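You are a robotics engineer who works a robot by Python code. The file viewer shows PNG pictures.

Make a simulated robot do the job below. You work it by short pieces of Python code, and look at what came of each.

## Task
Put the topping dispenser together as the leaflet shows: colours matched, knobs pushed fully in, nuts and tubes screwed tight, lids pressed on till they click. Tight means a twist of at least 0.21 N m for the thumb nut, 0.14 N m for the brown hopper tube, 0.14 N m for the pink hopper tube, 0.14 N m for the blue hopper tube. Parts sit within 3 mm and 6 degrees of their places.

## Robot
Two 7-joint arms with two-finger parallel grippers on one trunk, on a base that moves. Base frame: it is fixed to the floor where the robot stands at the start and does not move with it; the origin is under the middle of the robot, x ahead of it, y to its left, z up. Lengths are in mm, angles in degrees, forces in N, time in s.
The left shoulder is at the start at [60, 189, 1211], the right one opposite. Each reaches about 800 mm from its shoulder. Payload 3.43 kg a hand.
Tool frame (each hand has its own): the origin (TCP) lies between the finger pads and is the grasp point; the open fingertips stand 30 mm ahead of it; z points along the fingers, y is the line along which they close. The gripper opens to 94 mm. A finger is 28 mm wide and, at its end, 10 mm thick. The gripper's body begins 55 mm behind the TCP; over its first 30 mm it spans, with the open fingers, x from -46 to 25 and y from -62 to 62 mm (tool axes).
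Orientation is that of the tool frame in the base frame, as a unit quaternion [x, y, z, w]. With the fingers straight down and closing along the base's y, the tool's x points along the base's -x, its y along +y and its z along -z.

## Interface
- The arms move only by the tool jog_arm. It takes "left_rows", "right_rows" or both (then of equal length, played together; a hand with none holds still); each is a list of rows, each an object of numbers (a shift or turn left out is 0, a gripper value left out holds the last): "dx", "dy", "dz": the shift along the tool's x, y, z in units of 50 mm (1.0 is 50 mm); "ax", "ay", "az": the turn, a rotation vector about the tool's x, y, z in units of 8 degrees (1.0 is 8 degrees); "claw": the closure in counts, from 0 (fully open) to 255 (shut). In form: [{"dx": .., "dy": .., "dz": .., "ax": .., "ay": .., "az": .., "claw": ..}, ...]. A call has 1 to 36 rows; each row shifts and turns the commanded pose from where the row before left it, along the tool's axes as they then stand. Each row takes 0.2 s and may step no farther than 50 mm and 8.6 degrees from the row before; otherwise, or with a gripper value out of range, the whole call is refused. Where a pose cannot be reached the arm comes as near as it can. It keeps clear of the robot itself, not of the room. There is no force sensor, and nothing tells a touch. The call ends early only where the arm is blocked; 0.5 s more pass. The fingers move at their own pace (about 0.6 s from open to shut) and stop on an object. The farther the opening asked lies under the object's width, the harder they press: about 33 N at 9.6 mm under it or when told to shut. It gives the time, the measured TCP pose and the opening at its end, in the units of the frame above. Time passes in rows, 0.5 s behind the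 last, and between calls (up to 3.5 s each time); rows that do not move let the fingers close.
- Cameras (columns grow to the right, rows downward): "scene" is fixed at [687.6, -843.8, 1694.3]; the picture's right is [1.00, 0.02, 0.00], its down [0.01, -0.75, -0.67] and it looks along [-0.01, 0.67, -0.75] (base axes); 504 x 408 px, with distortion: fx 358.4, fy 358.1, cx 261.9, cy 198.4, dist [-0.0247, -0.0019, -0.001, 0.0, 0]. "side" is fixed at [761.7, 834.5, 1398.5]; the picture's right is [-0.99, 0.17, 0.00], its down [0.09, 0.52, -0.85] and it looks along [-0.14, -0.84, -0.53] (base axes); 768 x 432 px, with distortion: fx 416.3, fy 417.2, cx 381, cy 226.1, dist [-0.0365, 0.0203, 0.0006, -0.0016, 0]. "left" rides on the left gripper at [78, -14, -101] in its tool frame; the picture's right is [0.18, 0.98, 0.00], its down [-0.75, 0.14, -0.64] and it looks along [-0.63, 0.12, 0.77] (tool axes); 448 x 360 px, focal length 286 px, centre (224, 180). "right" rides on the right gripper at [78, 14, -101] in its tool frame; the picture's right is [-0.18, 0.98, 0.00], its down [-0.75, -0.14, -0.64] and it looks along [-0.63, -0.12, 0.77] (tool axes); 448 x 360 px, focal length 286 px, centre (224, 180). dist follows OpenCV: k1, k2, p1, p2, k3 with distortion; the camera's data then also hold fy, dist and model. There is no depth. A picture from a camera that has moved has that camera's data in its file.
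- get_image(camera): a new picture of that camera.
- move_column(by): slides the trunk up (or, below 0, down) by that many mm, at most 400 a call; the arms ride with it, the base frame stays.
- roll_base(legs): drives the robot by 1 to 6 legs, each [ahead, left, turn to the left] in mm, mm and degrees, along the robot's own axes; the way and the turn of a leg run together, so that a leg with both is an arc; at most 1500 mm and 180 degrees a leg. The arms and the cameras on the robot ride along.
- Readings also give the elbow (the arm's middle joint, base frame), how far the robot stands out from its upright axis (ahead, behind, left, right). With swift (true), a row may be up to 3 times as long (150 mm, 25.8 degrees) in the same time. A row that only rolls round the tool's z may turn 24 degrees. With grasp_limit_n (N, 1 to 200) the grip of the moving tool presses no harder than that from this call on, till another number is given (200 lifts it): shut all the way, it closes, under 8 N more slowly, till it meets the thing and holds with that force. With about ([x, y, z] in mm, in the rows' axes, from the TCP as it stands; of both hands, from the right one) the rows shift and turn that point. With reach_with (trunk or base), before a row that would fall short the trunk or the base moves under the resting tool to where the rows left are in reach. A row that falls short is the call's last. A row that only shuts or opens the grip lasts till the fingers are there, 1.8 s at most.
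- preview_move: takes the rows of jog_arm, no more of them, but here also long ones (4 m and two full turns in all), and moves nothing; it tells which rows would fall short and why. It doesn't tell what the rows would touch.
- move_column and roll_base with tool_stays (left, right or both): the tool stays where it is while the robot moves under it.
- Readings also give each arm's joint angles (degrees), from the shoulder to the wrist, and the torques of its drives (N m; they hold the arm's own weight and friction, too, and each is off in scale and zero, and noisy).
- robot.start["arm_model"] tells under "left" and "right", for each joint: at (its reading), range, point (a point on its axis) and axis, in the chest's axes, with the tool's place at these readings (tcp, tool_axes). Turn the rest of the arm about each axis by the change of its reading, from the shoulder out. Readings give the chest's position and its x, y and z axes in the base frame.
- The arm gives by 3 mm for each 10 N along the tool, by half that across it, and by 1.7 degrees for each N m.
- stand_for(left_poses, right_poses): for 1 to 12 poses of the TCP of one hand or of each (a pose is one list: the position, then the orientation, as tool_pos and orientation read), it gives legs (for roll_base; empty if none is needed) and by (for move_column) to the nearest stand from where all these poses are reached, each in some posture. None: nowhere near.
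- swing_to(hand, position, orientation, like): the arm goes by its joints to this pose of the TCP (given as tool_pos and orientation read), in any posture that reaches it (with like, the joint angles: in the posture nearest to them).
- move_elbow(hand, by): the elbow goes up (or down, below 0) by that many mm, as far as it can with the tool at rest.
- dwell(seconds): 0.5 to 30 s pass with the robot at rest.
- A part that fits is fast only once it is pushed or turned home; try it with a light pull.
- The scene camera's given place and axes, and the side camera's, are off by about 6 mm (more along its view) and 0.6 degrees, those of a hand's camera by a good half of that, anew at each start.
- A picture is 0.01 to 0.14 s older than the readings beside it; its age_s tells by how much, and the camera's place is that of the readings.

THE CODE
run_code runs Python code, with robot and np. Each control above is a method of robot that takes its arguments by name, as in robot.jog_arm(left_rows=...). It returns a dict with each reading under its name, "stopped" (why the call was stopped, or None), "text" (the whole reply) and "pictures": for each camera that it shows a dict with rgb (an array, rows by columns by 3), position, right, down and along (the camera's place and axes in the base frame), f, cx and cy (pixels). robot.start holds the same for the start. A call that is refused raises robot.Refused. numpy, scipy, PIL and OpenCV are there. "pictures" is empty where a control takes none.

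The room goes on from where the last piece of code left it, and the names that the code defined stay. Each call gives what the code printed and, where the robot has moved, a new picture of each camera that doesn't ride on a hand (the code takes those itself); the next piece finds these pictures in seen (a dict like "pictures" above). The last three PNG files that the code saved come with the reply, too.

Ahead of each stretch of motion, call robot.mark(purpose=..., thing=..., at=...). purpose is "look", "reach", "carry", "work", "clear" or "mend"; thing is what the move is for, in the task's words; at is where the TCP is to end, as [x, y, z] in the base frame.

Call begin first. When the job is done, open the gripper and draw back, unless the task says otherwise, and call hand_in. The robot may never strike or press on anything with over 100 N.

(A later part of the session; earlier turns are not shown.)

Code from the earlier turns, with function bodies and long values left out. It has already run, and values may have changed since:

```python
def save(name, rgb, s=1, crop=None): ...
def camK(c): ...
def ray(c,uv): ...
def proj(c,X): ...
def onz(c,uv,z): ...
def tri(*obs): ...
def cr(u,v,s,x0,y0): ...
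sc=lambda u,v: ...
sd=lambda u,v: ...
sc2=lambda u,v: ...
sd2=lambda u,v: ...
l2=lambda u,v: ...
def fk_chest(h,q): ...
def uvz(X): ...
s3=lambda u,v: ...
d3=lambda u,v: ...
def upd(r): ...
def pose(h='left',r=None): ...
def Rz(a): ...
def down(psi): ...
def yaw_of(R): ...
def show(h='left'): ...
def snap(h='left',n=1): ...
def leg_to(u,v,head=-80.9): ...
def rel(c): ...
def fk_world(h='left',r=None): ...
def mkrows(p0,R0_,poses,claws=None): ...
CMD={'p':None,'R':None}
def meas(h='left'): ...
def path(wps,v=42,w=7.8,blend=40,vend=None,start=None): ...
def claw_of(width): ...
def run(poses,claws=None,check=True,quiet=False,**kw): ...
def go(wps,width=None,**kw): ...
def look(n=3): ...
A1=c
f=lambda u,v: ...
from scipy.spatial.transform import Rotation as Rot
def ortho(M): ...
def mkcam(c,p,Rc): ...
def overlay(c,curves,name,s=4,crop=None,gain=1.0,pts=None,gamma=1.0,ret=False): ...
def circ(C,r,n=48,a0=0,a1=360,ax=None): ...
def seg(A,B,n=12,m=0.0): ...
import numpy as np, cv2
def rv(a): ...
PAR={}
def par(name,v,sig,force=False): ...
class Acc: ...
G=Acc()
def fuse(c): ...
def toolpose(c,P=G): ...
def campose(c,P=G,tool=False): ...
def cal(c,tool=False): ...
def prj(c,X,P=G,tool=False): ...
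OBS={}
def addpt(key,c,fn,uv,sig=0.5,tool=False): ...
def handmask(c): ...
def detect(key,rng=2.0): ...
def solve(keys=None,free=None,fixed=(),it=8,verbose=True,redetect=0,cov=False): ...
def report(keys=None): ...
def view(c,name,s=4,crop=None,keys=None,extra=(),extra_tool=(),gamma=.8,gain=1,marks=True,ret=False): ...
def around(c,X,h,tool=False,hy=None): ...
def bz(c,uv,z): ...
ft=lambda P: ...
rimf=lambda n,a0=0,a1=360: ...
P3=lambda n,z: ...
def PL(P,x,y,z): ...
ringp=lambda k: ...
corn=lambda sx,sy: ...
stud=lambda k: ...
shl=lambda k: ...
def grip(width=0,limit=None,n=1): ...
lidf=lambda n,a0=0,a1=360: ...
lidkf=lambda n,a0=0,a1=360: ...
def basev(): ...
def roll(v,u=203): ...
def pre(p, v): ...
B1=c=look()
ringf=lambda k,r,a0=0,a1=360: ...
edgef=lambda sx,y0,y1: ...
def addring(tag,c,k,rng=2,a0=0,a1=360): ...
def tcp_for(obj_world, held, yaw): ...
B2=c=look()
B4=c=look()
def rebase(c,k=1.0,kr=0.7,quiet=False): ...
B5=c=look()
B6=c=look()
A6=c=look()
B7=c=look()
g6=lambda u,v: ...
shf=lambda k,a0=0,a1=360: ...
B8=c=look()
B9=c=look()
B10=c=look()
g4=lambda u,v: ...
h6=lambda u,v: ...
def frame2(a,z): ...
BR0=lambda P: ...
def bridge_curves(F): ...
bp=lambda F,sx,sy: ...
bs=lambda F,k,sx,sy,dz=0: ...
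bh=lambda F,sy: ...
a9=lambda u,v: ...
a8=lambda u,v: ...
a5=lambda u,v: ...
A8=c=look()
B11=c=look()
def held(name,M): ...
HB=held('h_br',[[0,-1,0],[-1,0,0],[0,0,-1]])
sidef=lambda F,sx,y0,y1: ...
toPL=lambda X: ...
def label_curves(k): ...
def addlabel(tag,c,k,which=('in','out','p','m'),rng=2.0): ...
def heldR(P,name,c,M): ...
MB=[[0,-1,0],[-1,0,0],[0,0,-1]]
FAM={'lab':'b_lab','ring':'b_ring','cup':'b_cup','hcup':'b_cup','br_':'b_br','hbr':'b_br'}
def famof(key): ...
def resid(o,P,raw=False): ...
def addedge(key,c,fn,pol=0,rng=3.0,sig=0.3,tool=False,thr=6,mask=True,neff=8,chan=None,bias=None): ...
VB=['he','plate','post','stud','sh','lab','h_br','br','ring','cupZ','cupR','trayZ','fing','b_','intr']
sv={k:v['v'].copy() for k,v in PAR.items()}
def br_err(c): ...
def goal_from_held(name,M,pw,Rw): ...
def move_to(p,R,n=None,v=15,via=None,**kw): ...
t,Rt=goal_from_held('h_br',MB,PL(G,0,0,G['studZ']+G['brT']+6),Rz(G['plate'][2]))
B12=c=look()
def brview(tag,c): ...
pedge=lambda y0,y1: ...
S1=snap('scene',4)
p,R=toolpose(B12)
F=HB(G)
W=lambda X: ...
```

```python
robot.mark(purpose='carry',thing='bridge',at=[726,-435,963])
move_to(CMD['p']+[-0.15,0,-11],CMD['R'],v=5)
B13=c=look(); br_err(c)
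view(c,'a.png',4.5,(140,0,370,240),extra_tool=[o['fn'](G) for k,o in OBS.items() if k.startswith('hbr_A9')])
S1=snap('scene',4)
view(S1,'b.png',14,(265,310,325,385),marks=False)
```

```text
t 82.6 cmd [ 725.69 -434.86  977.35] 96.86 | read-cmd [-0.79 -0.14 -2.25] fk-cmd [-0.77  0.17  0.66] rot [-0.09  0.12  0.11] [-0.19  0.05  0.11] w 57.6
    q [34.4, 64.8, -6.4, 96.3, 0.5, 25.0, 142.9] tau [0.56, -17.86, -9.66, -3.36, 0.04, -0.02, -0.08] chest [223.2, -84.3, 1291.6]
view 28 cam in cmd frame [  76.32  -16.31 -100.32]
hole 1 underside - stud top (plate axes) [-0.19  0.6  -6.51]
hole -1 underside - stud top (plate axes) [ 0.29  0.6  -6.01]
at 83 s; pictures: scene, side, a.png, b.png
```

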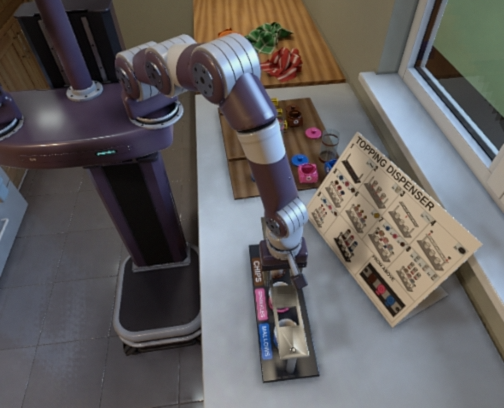

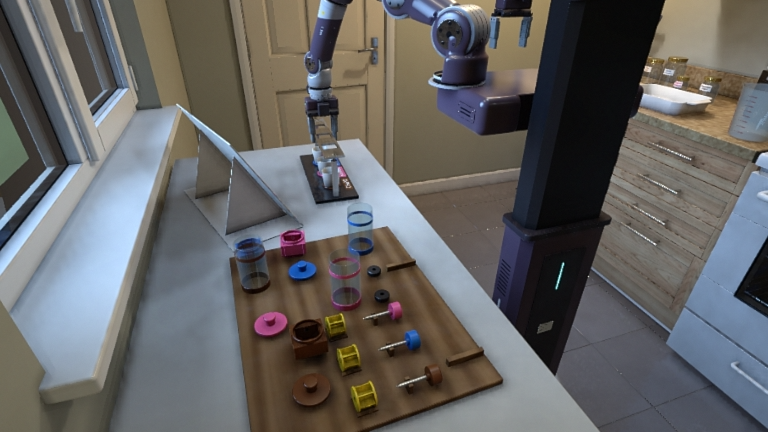

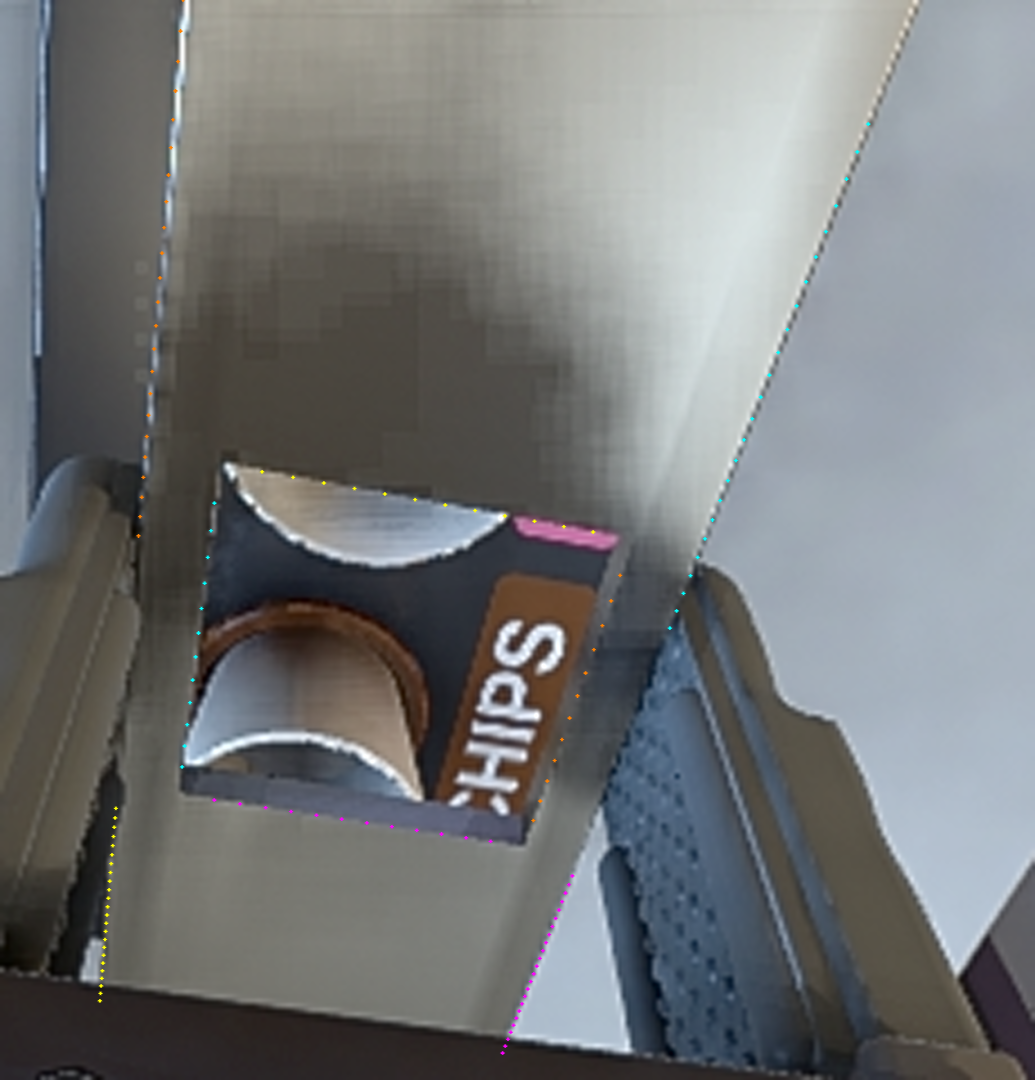

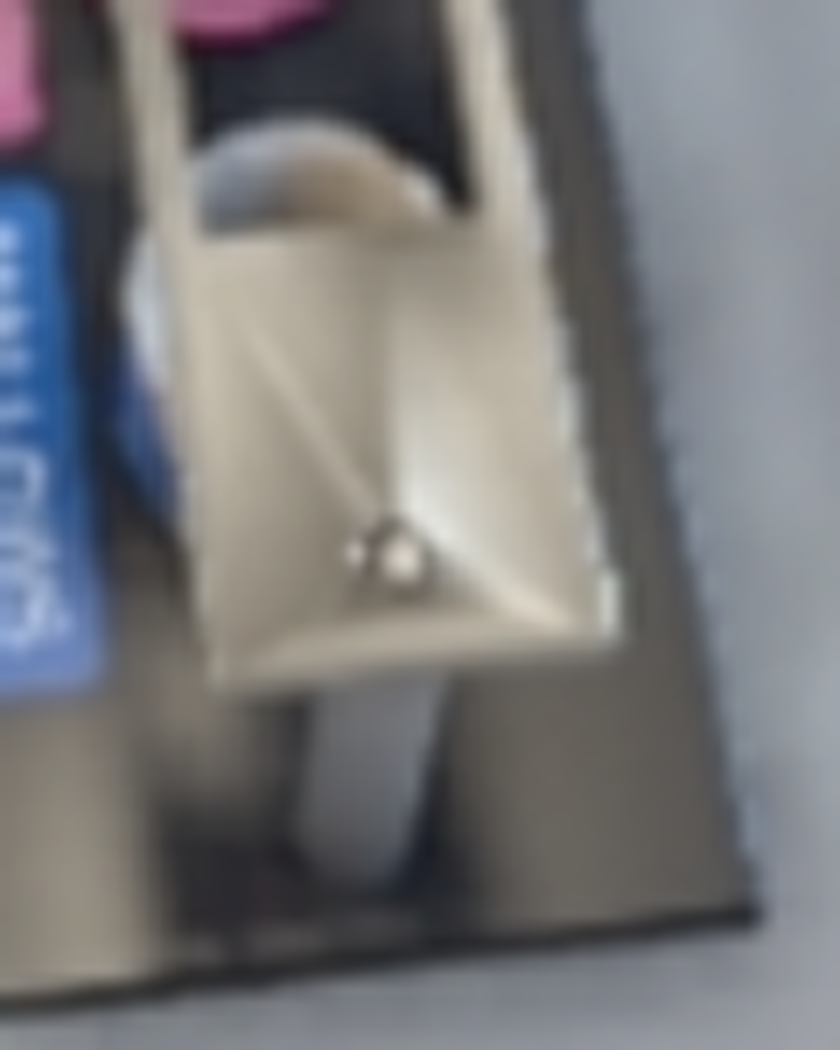

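```python
move_to(CMD['p']+[0,0,-13.5],CMD['R'],v=6)
B14=c=look(); br_err(c)
view(c,'a.png',4.5,(140,0,370,240),extra_tool=[o['fn'](G) for k,o in OBS.items() if k.startswith('hbr_A9')])
```

```text
t 83.7 cmd [ 725.69 -434.86  963.85] 96.86 | read-cmd [-0.49 -0.34  2.05] fk-cmd [-0.38  0.33  2.01] rot [-0.    0.05  0.03] [-0.01 -0.07  0.06] w 57.6
    q [34.3, 66.6, -6.0, 94.9, 0.0, 24.3, 143.4] tau [-0.28, -16.27, -8.33, -2.22, 0.41, -0.4, -0.15] chest [223.1, -83.6, 1291.4]
view 30 cam in cmd frame [  75.26  -15.83 -102.92]
hole 1 underside - stud top (plate axes) [  0.05   1.07 -16.62]
hole -1 underside - stud top (plate axes) [  0.37   1.07 -16.75]
at 84 s; pictures: scene, side, a.png
```

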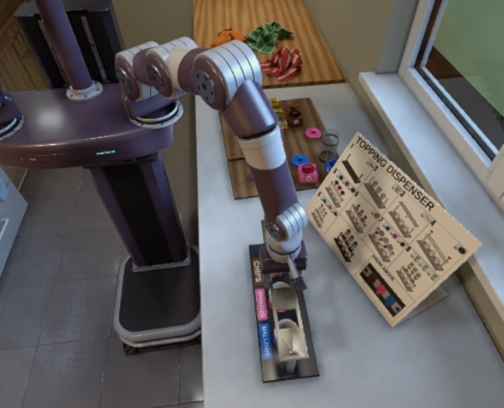

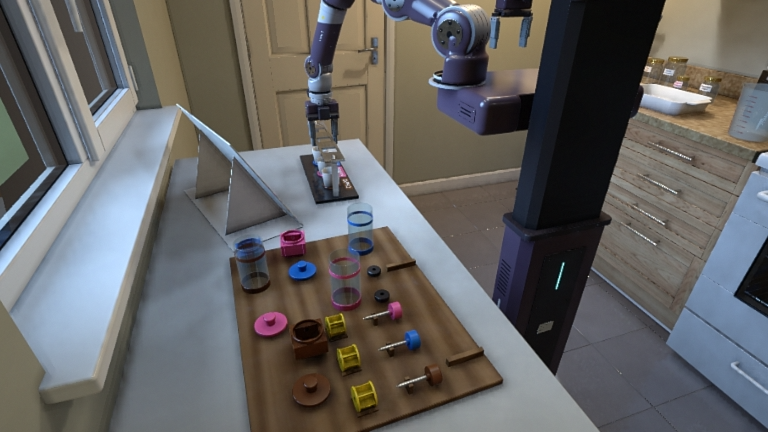

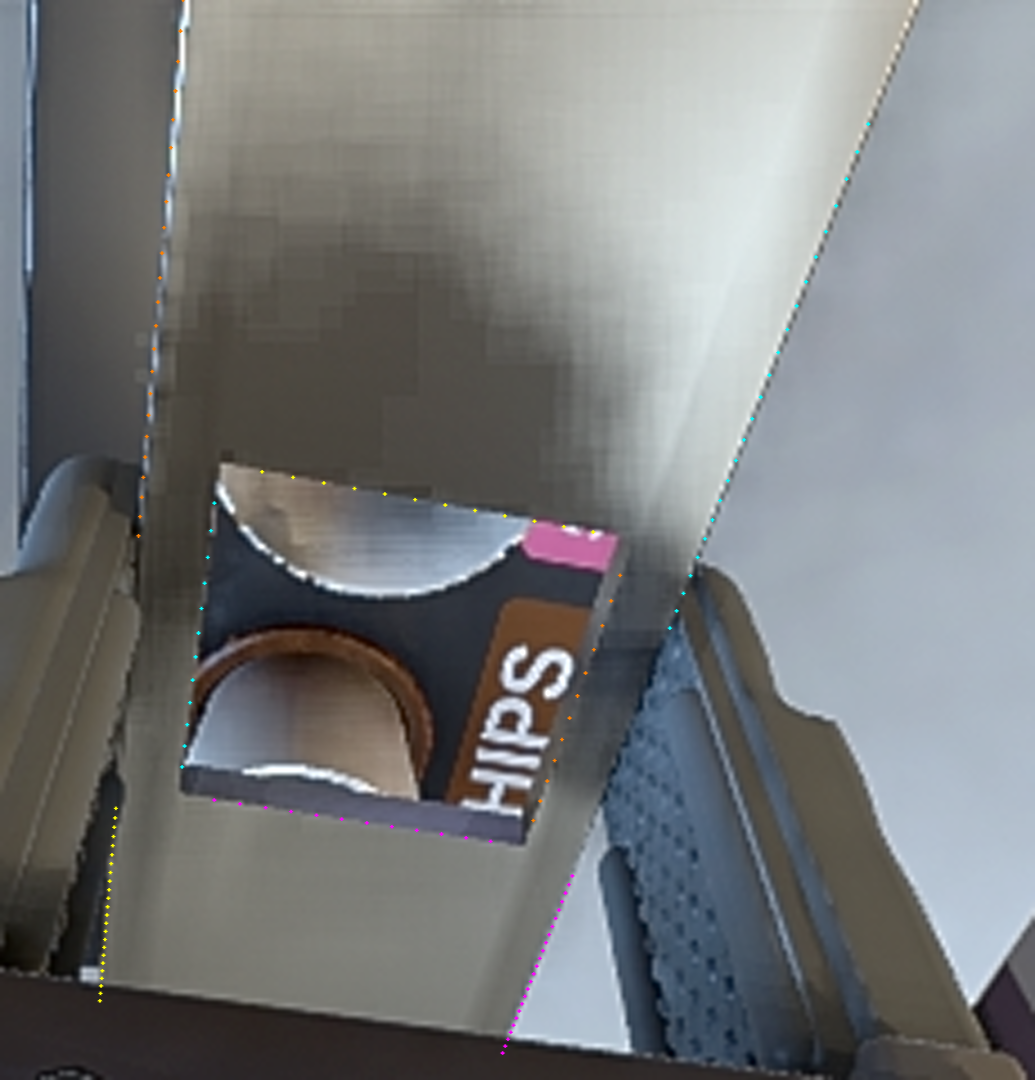

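```python
OBS['con_brseat']=dict(kind='con',fn=lambda P:(lambda p,R:(p+R@P['h_br'][:3])[2]-P['shZ']-P['brT'])(*toolpose(B14,P)),sig=.2)
robot.mark(purpose='clear',thing='bridge',at=[712,-320,1035])
grip(68)
x,y,_=CMD['p']
go([((x,y,1020),97),(PL(G,0,115,1035),105)],blend=30,vend=10)
B15=c=look()
par('br1',G['plate'],[1,1,.4])
BR1=lambda P:frame2(P['br1'],P['shZ']+P['brT'])
b1=bridge_curves(BR1)
view(c,'a.png',4,(100,0,360,240),extra=[v[0](G) for v in b1.values()]+[circ(stud(1)(G),3.5,12)])
view(A8,'b.png',12,(90,0,160,45),marks=False,gamma=.6)
view(A6,'c.png',12,(230,90,320,205),marks=False,gamma=.6)
```

```text
t 84.5 cmd [ 725.69 -434.86  963.85] 96.86 | read-cmd [-0.59 -0.54  0.15] fk-cmd [-1.82  1.79  1.62] rot [0.24 0.14 0.03] [0.06 0.05 0.04] w 67.5
    q [34.4, 66.7, -5.9, 94.9, 0.1, 24.2, 143.2] tau [-0.14, -17.37, -9.13, -3.02, 0.11, -0.02, -0.06] chest [222.0, -83.3, 1292.7]
t 86.4 cmd [ 712.45 -322.   1035.  ] 105.00 | read-cmd [-1.05 -0.9  -0.7 ] fk-cmd [-2.43  1.13  1.19] rot [-0.09  0.07  0.11] [-0.21  0.05  0.1 ] w 67.5
    q [45.2, 45.8, -0.7, 118.6, 0.6, 16.2, 140.1] tau [-0.54, -13.57, -7.95, -2.42, 0.0, -0.02, -0.01] chest [222.0, -82.9, 1292.7]
view 31 cam in cmd frame [  77.89  -15.21 -102.2 ]
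at 86 s; pictures: scene, side, a.png, b.png, c.png
```

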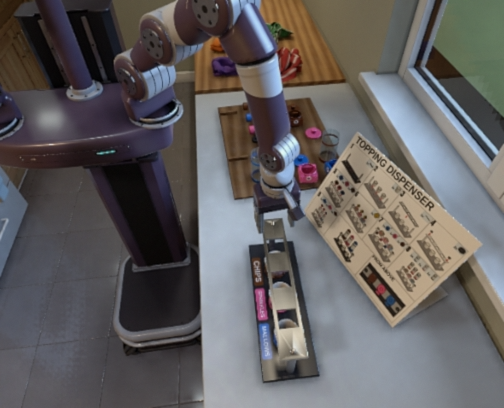

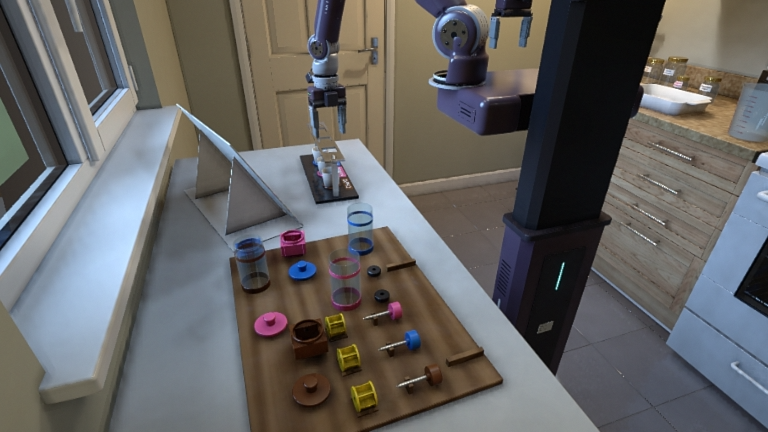

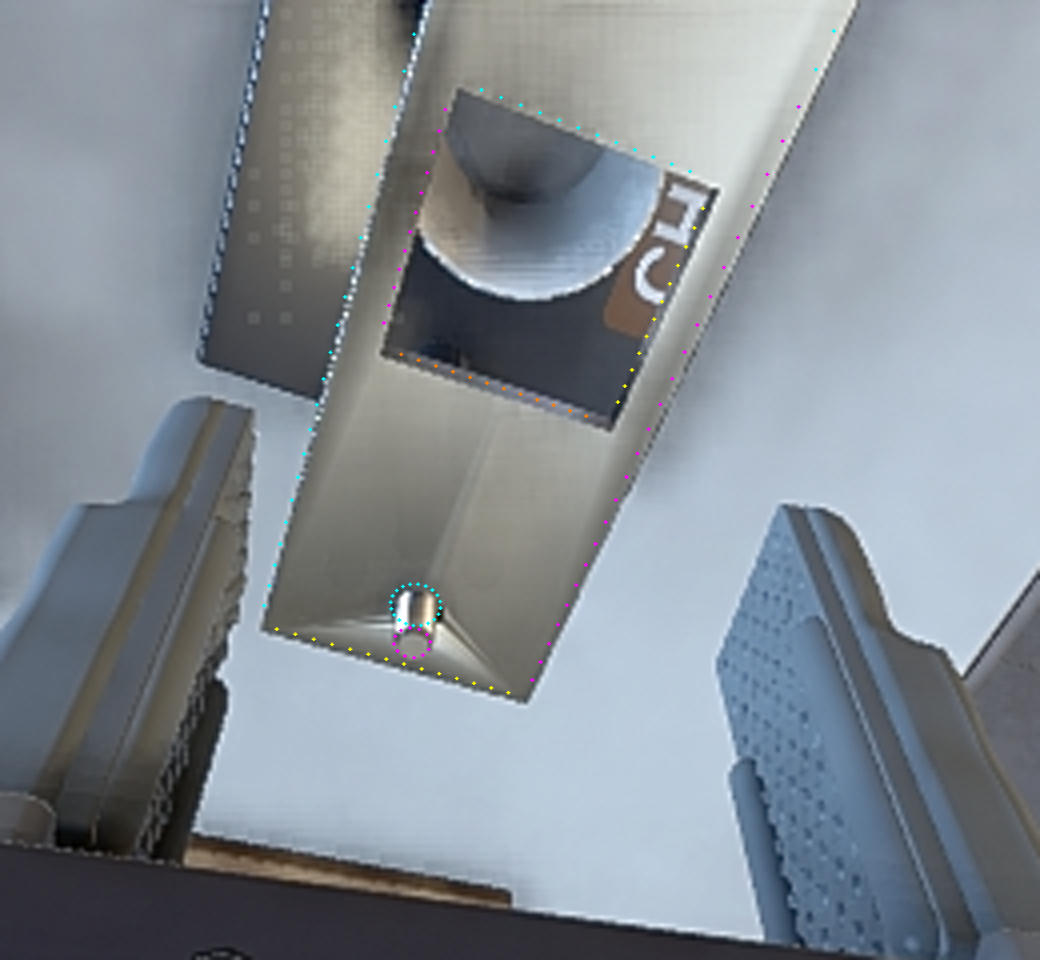

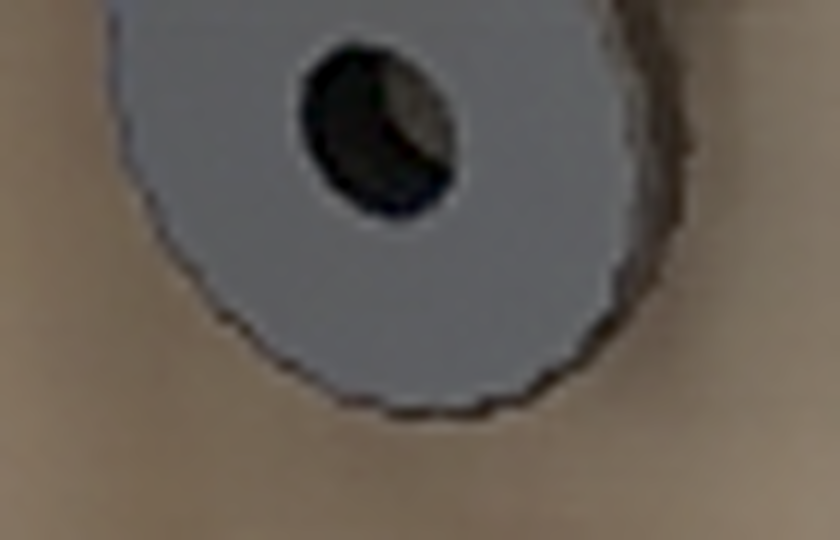

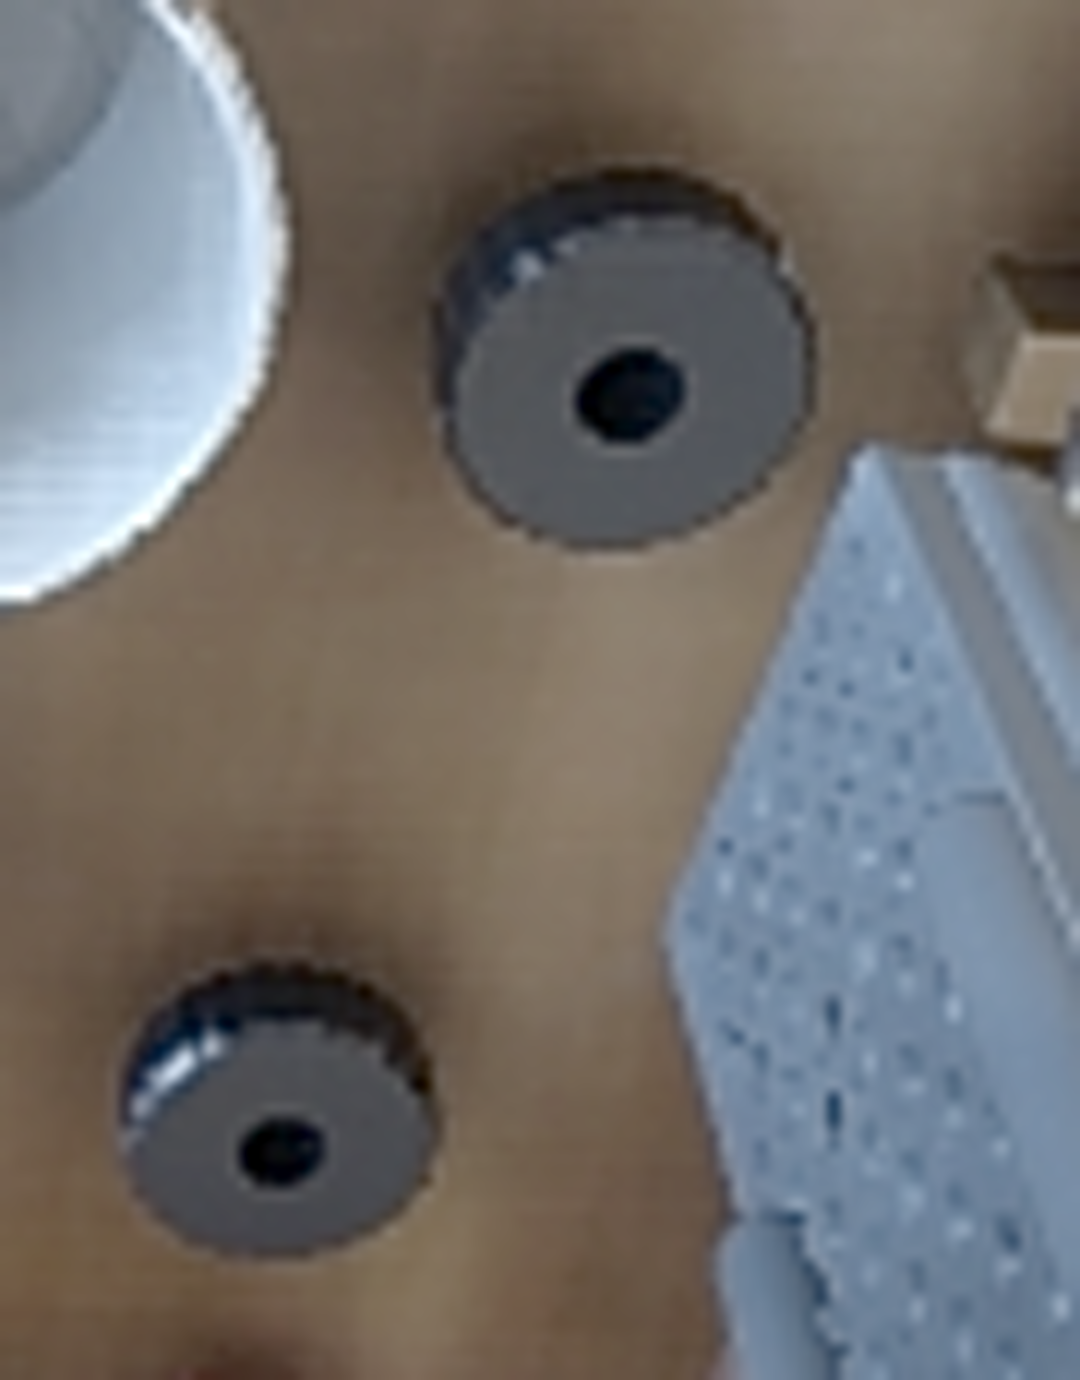

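```python
for k in b1:
    if k.startswith('sq+1') or k in('side-1_2','end+1'): addedge('br_B15'+k,B15,b1[k][0],pol=0,rng=1.5,neff=3); OBS['br_B15'+k]['bias']=None
addpt('pl_B15stud',B15,stud(1),g4(413,644),.4); addpt('pl_B15c',B15,corn(1,1),g4(197,361),.6)
addedge('cupC_B15',B15,lambda P:circ([*P['cupC'],P['plateZ']+P['cupZ']-P['trayZ']],P['cupR'],30,40,160),pol=1,rng=2)
par('nutHR',4.4,1); par('nutR',15,1.5)
nuth=lambda n:(lambda P:circ([*P[n],P['nutZ']],P['nutHR'],20))
nuto=lambda n,a0,a1:(lambda P:circ([*P[n],P['nutZ']-.5],P['nutR'],24,a0,a1))
for tag,c_,n in (('A6',A6,'nut1'),('A6',A6,'nut2'),('A1',A1,'nut1'),('A1',A1,'nut2'),('A8',A8,'nut2')):
    addedge('nuth%s%s'%(tag,n),c_,nuth(n),pol=-1,rng=2.5,bias='b_nut',neff=6)
solve(redetect=2,verbose=['he','nut','br1','shZ','studZ','brT','b_nut']); report(['nuth','br_B15','con_br'])
addedge('nutoA6',A6,nuto('nut1',40,200),pol=0,rng=2); addedge('nutoA8',A8,nuto('nut2',-40,100),pol=0,rng=2); addedge('nutoA62',A6,nuto('nut2',20,190),pol=0,rng=2)
solve(['nuto'],free=['nutR'],redetect=1); report(['nuto'])
x,y=G['nut1']
robot.mark(purpose='reach',thing='thumb nut',at=[float(x),float(y),862])
rebase(B15,.5,.3)
go([((690,-40,1010),160),((x+15,y+3,1000),191),((x+15,y+3,935),191)],width=44,blend=50,vend=8)
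A10=c=look()
view(c,'a.png',4,(100,0,360,240),extra=[nuth('nut1')(G),nuto('nut1',0,360)(G)])
```

```text
b_nut [0.17] +- [0.17]
br1 [725.69, -435.63, 6.92] +- [0.36, 0.27, 0.16]
brT [5.84] +- [0.32]
he [1.76, -2.27, -2.91, 0.03, 0.12, -0.36] +- [0.24, 0.15, 0.46, 0.04, 0.05, 0.05]
nut1 [653.76, 121.76] +- [0.26, 0.27]
nut2 [650.24, 204.83] +- [0.25, 0.28]
nutHR [4.34] +- [0.16]
nutZ [846.88] +- [0.62]
shZ [943.66] +- [0.6]
studZ [961.59] +- [0.62]
con_brtilt [-0.   -0.01]
con_brz -0.02
con_bryaw 0.02
con_brseat 0.06
br_B15side-1_2 n=24 mean 0.12 rms 0.33
br_B15end+1 n=14 mean -0.02 rms 0.08
br_B15sq+1_0 n=12 mean -0.03 rms 0.39
br_B15sq+1_1 n=12 mean 0.05 rms 0.10
br_B15sq+1_2 n=12 mean 0.02 rms 0.10
br_B15sq+1_3 n=12 mean 0.01 rms 0.07
nuthA6nut1 n=20 mean 0.01 rms 0.06
nuthA6nut2 n=20 mean -0.02 rms 0.14
nuthA1nut1 n=20 mean -0.02 rms 0.10
nuthA1nut2 n=20 mean -0.02 rms 0.06
nuthA8nut2 n=20 mean 0.03 rms 0.09
nutR [14.88] +- [0.06]
nutoA6 n=24 mean 0.01 rms 0.19
nutoA8 n=16 mean 0.09 rms 0.16
nutoA62 n=24 mean -0.22 rms 0.25
rebase [-0.2  -0.17  0.08] [-0.17  0.1   0.09]
t 90.6 cmd [668.76 124.76 935.  ] 191.00 | read-cmd [-0.76 -1.66 -0.2 ] fk-cmd [-0.25  0.77  1.61] rot [-0.02  0.23  0.02] [0.07 0.05 0.02] w 43.4
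    q [124.0, 56.5, 10.6, 109.5, -2.4, 3.3, 150.2] tau [-0.19, -15.21, -7.28, -1.02, 0.01, -0.13, -0.03] chest [223.5, -81.5, 1292.3]
view 32 cam in cmd frame [  78.41  -15.36 -102.3 ]
at 91 s; pictures: scene, side, a.png
```

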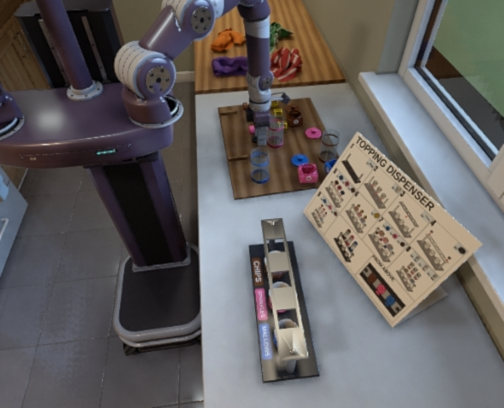

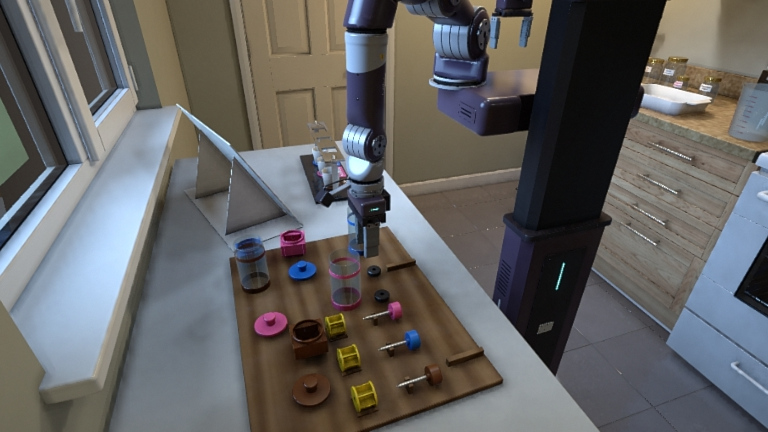

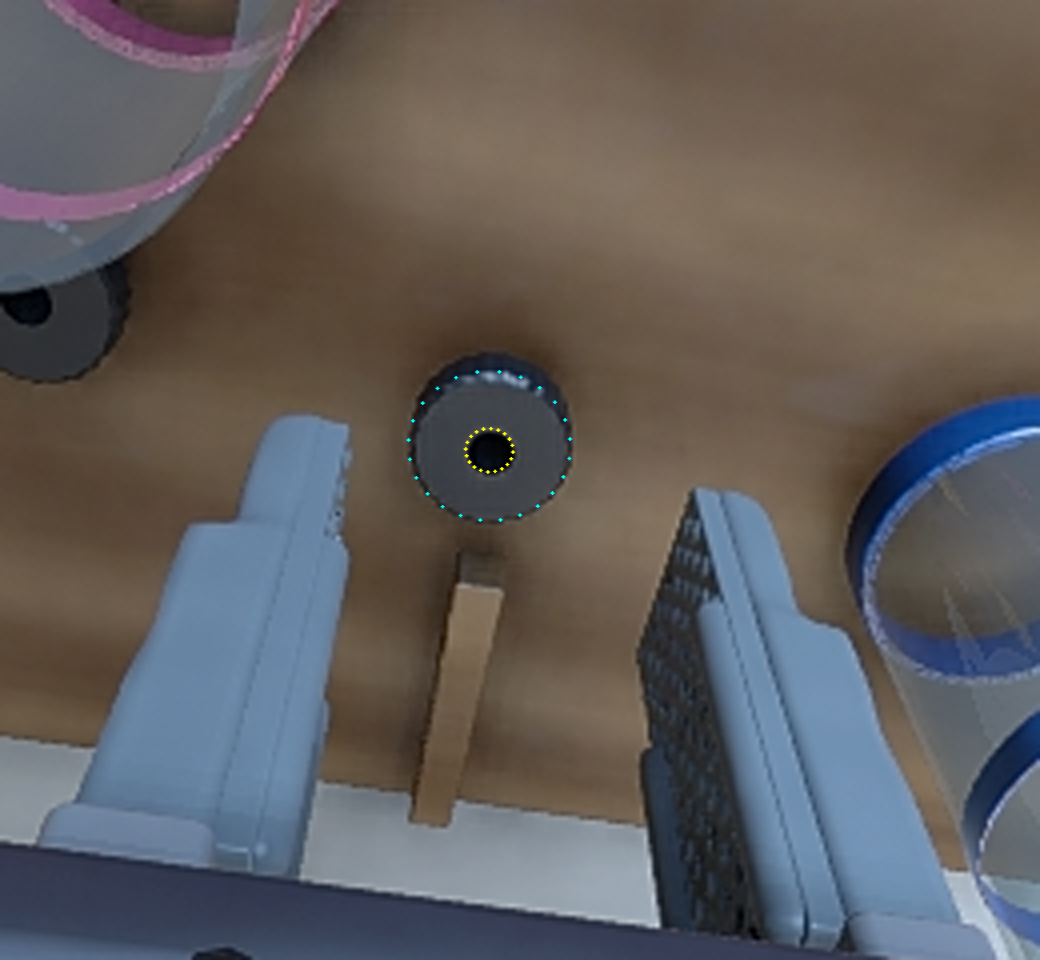

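```python
addedge('nuthA10',A10,nuth('nut1'),pol=-1,rng=2.5,bias='b_nut',neff=6)
solve(redetect=1,verbose=['he','nut','v32'])
rebase(A10,.7,.5)
x,y=G['nut1']
go([((x,y,895),191),((x,y,865),191)],blend=12,v=25,vend=6)
grip(0,200)
A11=c=look()
par('h_n1',[0,0,18],[2,.15,2])
addedge('hn1',A11,lambda P:circ(P['h_n1'],P['nutHR'],20)[::-1],pol=-1,rng=4,tool=True,bias='b_nut',neff=6)
OBS['con_n1']=dict(kind='con',fn=lambda P:(lambda p,R:(p+R@P['h_n1'])[2]-P['nutZ'])(*toolpose(A11,P)),sig=.1)
solve(['hn1','con_n1'],free=['h_n1','v%d'%A11['id']],redetect=2)
view(c,'a.png',8,(170,80,290,200),extra_tool=[circ(G['h_n1']+[0,0,.5],G['nutR'])],gamma=.55)
```

```text
he [1.88, -2.27, -2.98, 0.03, 0.1, -0.36] +- [0.23, 0.15, 0.46, 0.04, 0.05, 0.05]
nut1 [653.69, 121.68] +- [0.24, 0.23]
nut2 [650.19, 204.72] +- [0.23, 0.25]
nutHR [4.35] +- [0.15]
nutR [14.89] +- [0.1]
nutZ [847.0] +- [0.59]
v32 [0.2, 0.34, -0.17, 0.01, -0.01, -0.0] +- [0.33, 0.29, 0.46, 0.07, 0.07, 0.07]
rebase [-0.2   0.51  0.53] [0.06 0.12 0.01]
t 92.2 cmd [653.69 121.68 865.  ] 191.00 | read-cmd [-0.29 -0.78 -0.8 ] fk-cmd [-1.36  1.05 -0.97] rot [-0.14  0.22  0.02] [-0.08  0.05  0.02] w 43.4
    q [125.5, 57.8, 32.4, 89.4, -4.4, 0.4, 150.7] tau [0.17, -14.97, -7.07, -0.78, 0.0, -0.09, -0.01] chest [223.0, -80.8, 1290.1]
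t 93.2 cmd [653.69 121.68 865.  ] 191.00 | read-cmd [-1.09 -0.58 -1.2 ] fk-cmd [-0.38  2.17 -0.46] rot [-0.26  0.32  0.02] [-0.13  0.14  0.02] w 28.0
    q [125.5, 57.9, 32.1, 89.3, -4.3, 0.8, 150.6] tau [-0.08, -15.14, -7.01, -0.98, 0.03, -0.13, -0.02] chest [223.1, -80.7, 1290.1]
view 33 cam in cmd frame [ 78.81 -15.98 -99.4 ]
h_n1 [0.02, -0.02, 16.81] +- [0.31, 0.09, 0.45]
v33 [0.0, 0.0, -0.03, 0.0, -0.0, 0.0] +- [0.5, 0.5, 0.44, 0.07, 0.07, 0.07]
at 93 s; pictures: scene, side, a.png
```

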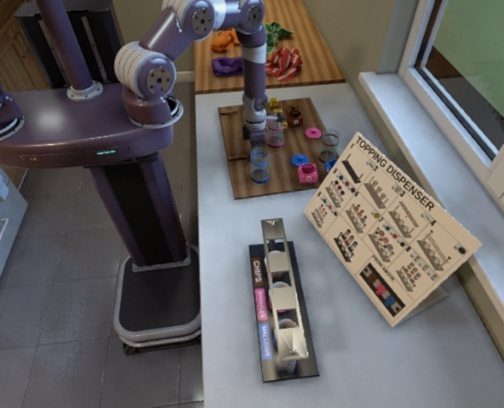

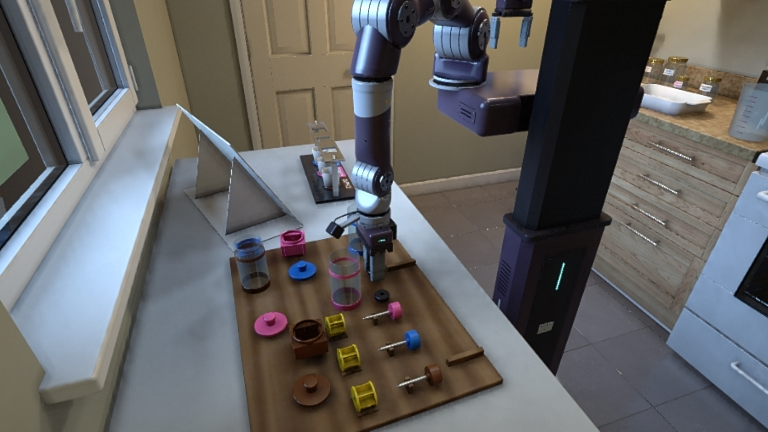

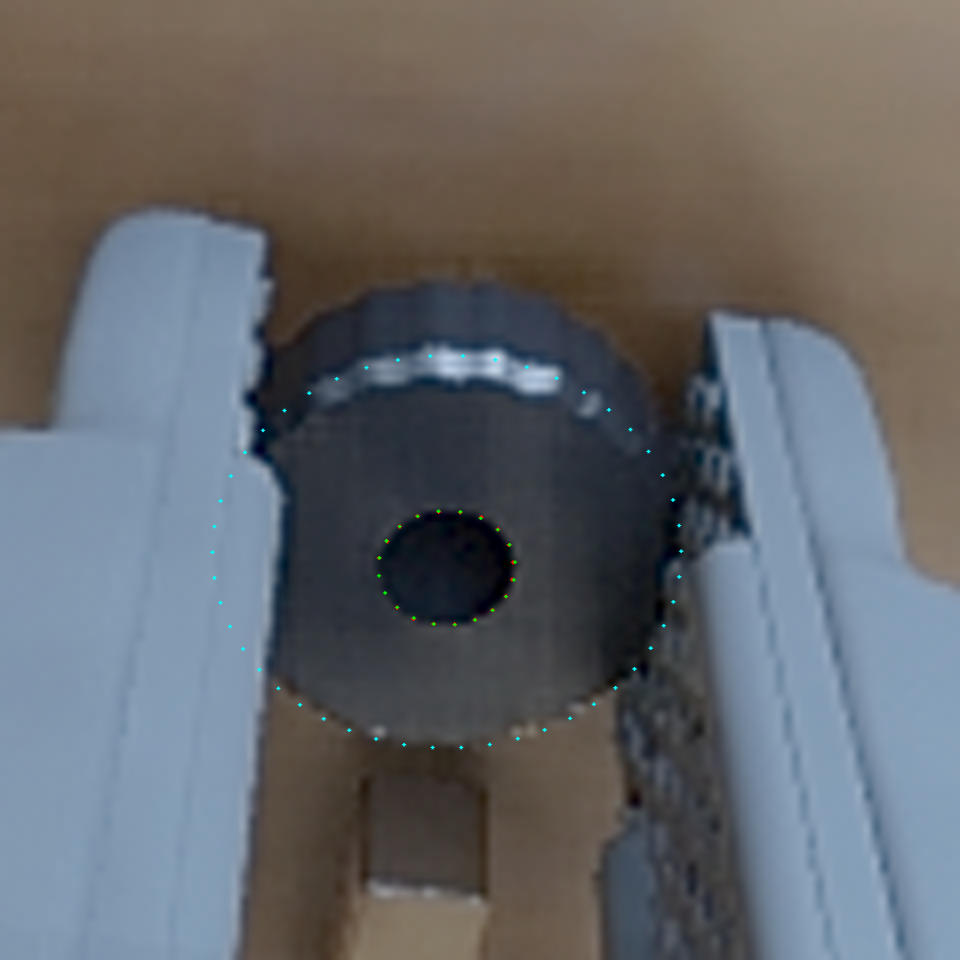

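```python
NH=G['nutZ']-G['trayZ']; print(NH)
nb=G['h_n1']+[0,0,NH]
t=tcp_for(stud(1)(G)+[0,0,36],nb,136)
robot.mark(purpose='carry',thing='thumb nut',at=[float(t[0]),float(t[1]),984])
x,y,_=CMD['p']
go([((x+5,y,1000),191),((695,-100,1035),165),(t,136)],blend=50,vend=6)
B16=c=look()
view(c,'a.png',5,(120,0,340,220),extra=[v[0](G) for v in b1.values()]+[circ(stud(1)(G),3.5,12)],extra_tool=[circ(G['h_n1'],G['nutHR'],20)],gamma=.65)
```

```text
16.935682708798367
t 97.8 cmd [ 706.41 -272.55 1031.43] 136.00 | read-cmd [-1.31 -0.75 -0.13] fk-cmd [-1.09  0.19 -0.48] rot [0.45 0.19 0.1 ] [0.24 0.11 0.15] w 27.7
    q [51.3, 26.1, 32.2, 106.1, -0.7, 15.8, 166.3] tau [-0.04, -12.48, -8.27, -2.03, 0.01, -0.08, -0.01] chest [223.6, -83.4, 1290.4]
view 34 cam in cmd frame [  78.23  -14.86 -100.77]
at 98 s; pictures: scene, side, a.png
```

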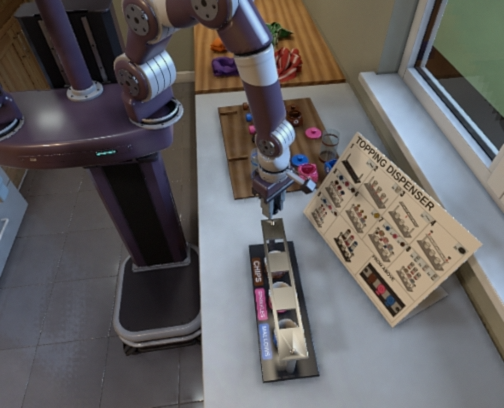

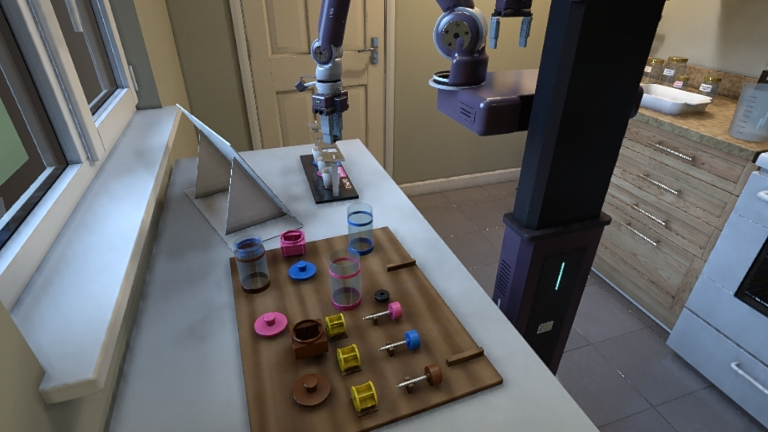

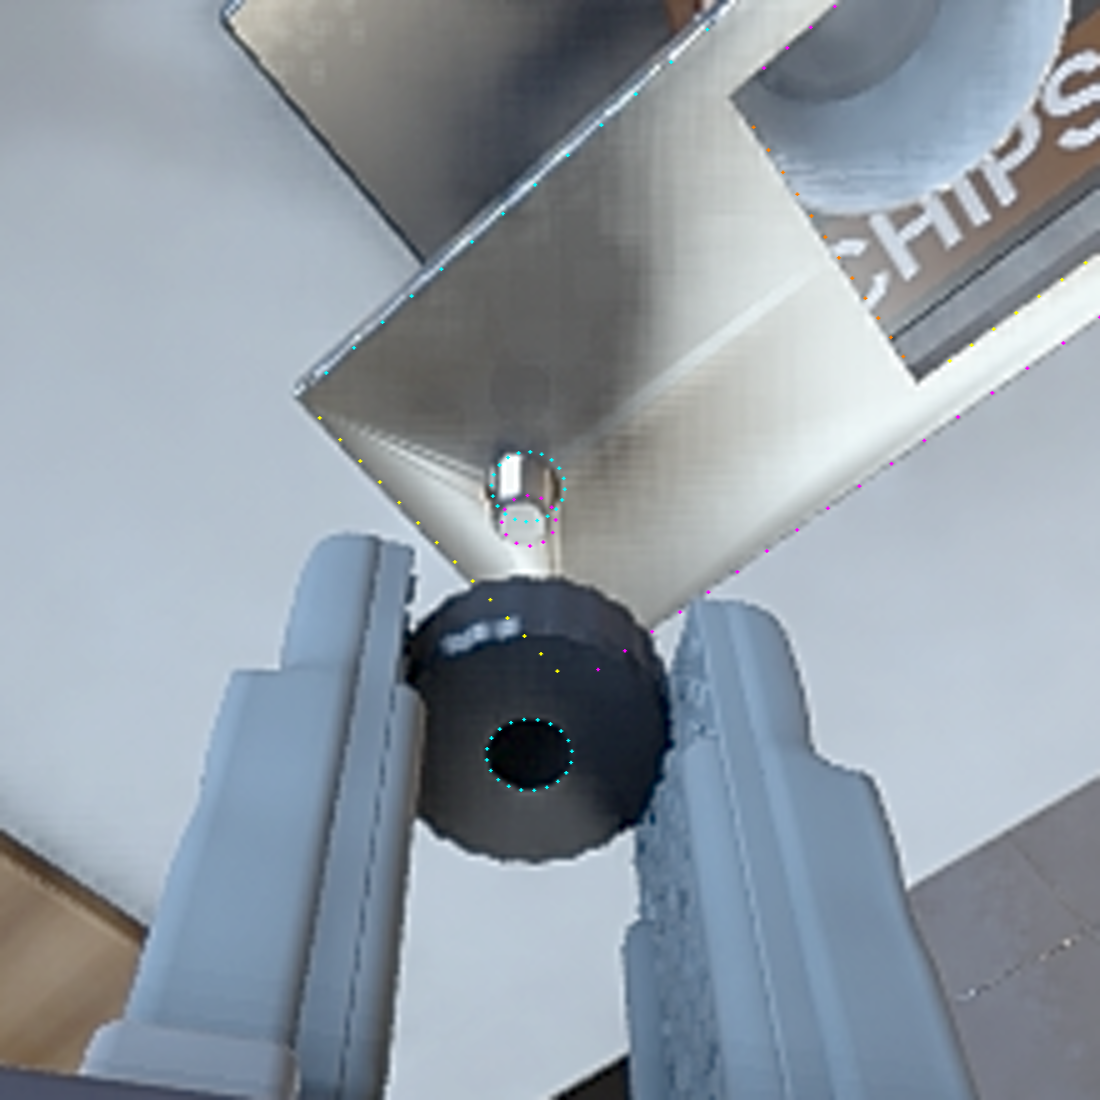

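```python
g5=lambda u,v:cr(u,v,5,120,0)
def addbr(tag,c,names,rng=1.8,pols={}):
    for k in names:
        addedge('br_'+tag+k,c,b1[k][0],pol=pols.get(k,0),rng=rng,neff=3); OBS['br_'+tag+k]['bias']=None
addbr('B16',B16,['sq+1_1','sq+1_2','sq+1_0','side-1_2'])
addedge('br_B16end',B16,lambda P:seg(BR1(P)(27,P['brD'][0]),BR1(P)(-3,P['brD'][0]),12),pol=0,rng=2,neff=3); OBS['br_B16end']['bias']=None
addpt('pl_B16stud',B16,stud(1),g5(523,523),.3); addpt('pl_B16c',B16,corn(1,1),g5(220,15),.6)
solve(redetect=1,verbose=['he','br1','studZ','v34','h_n1','plate']); report(['br_B16','pl_B1'])
def nut_err(c,hn,k):
    p,R=toolpose(c); e=p+R@(G[hn]+[0,0,NH])-stud(k)(G); print('nut bottom - stud top',e,'tilt',np.degrees(R[:2,2])); return e
nut_err(B16,'h_n1',1)
rebase(B16,1,.8)
t=tcp_for(stud(1)(G)+[0,0,3.5],G['h_n1']+[0,0,NH],136)
move_to(t,down(136))
B17=c=look(); nut_err(c,'h_n1',1)
view(c,'a.png',5,(120,0,340,220),extra=[v[0](G) for v in b1.values()],extra_tool=[circ(G['h_n1'],G['nutHR'],20)],gamma=.65)
```

```text
br1 [725.69, -435.63, 6.91] +- [0.31, 0.23, 0.13]
h_n1 [-0.05, -0.01, 16.95] +- [0.4, 0.11, 0.68]
he [1.88, -2.26, -2.94, 0.03, 0.1, -0.36] +- [0.22, 0.14, 0.45, 0.04, 0.05, 0.05]
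plate [726.11, -436.16, 6.85] +- [0.15, 0.15, 0.05]
plateD [183.97, 64.36] +- [0.29, 0.22]
plateE [63.45] +- [0.12]
plateZ [832.33] +- [0.53]
studZ [961.67] +- [0.59]
v34 [-0.18, -0.46, -0.3, -0.0, 0.01, 0.01] +- [0.25, 0.24, 0.35, 0.07, 0.07, 0.06]
pl_B10stud [-0.3, 0.1]
pl_B10sh [-0.0, 0.1]
pl_B10c [-0.1, -0.1]
pl_B15stud [0.1, 0.1]
pl_B15c [-0.1, -0.0]
br_B16sq+1_1 n=12 mean -0.03 rms 0.15
br_B16sq+1_2 n=12 mean 0.08 rms 0.11
br_B16sq+1_0 n=3 mean 0.02 rms 0.04
br_B16side-1_2 n=20 mean -0.08 rms 0.31
br_B16end n=11 mean 0.05 rms 0.08
pl_B16stud [0.1, -0.1]
pl_B16c [-0.1, 0.3]
nut bottom - stud top [-0.92 -0.18 35.4 ] tilt [-0.2   0.31]
rebase [-0.73 -0.3  -0.47] [0.31 0.2  0.1 ]
t 98.9 cmd [ 706.48 -272.48  999.06] 136.00 | read-cmd [-0.08 -0.92 -1.76] fk-cmd [ 1.21  0.05 -0.76] rot [-0.13 -0.32  0.06] [-0.2  -0.31  0.12] w 27.7
    q [51.6, 31.1, 34.2, 103.1, -0.1, 11.2, 165.4] tau [-0.13, -13.4, -8.01, -1.55, 0.02, -0.13, 0.0] chest [223.8, -83.5, 1290.4]
view 35 cam in cmd frame [  78.32  -15.96 -100.34]
nut bottom - stud top [ 1.18 -0.05  2.11] tilt [ 0.24 -0.14]
at 99 s; pictures: scene, side, a.png
```

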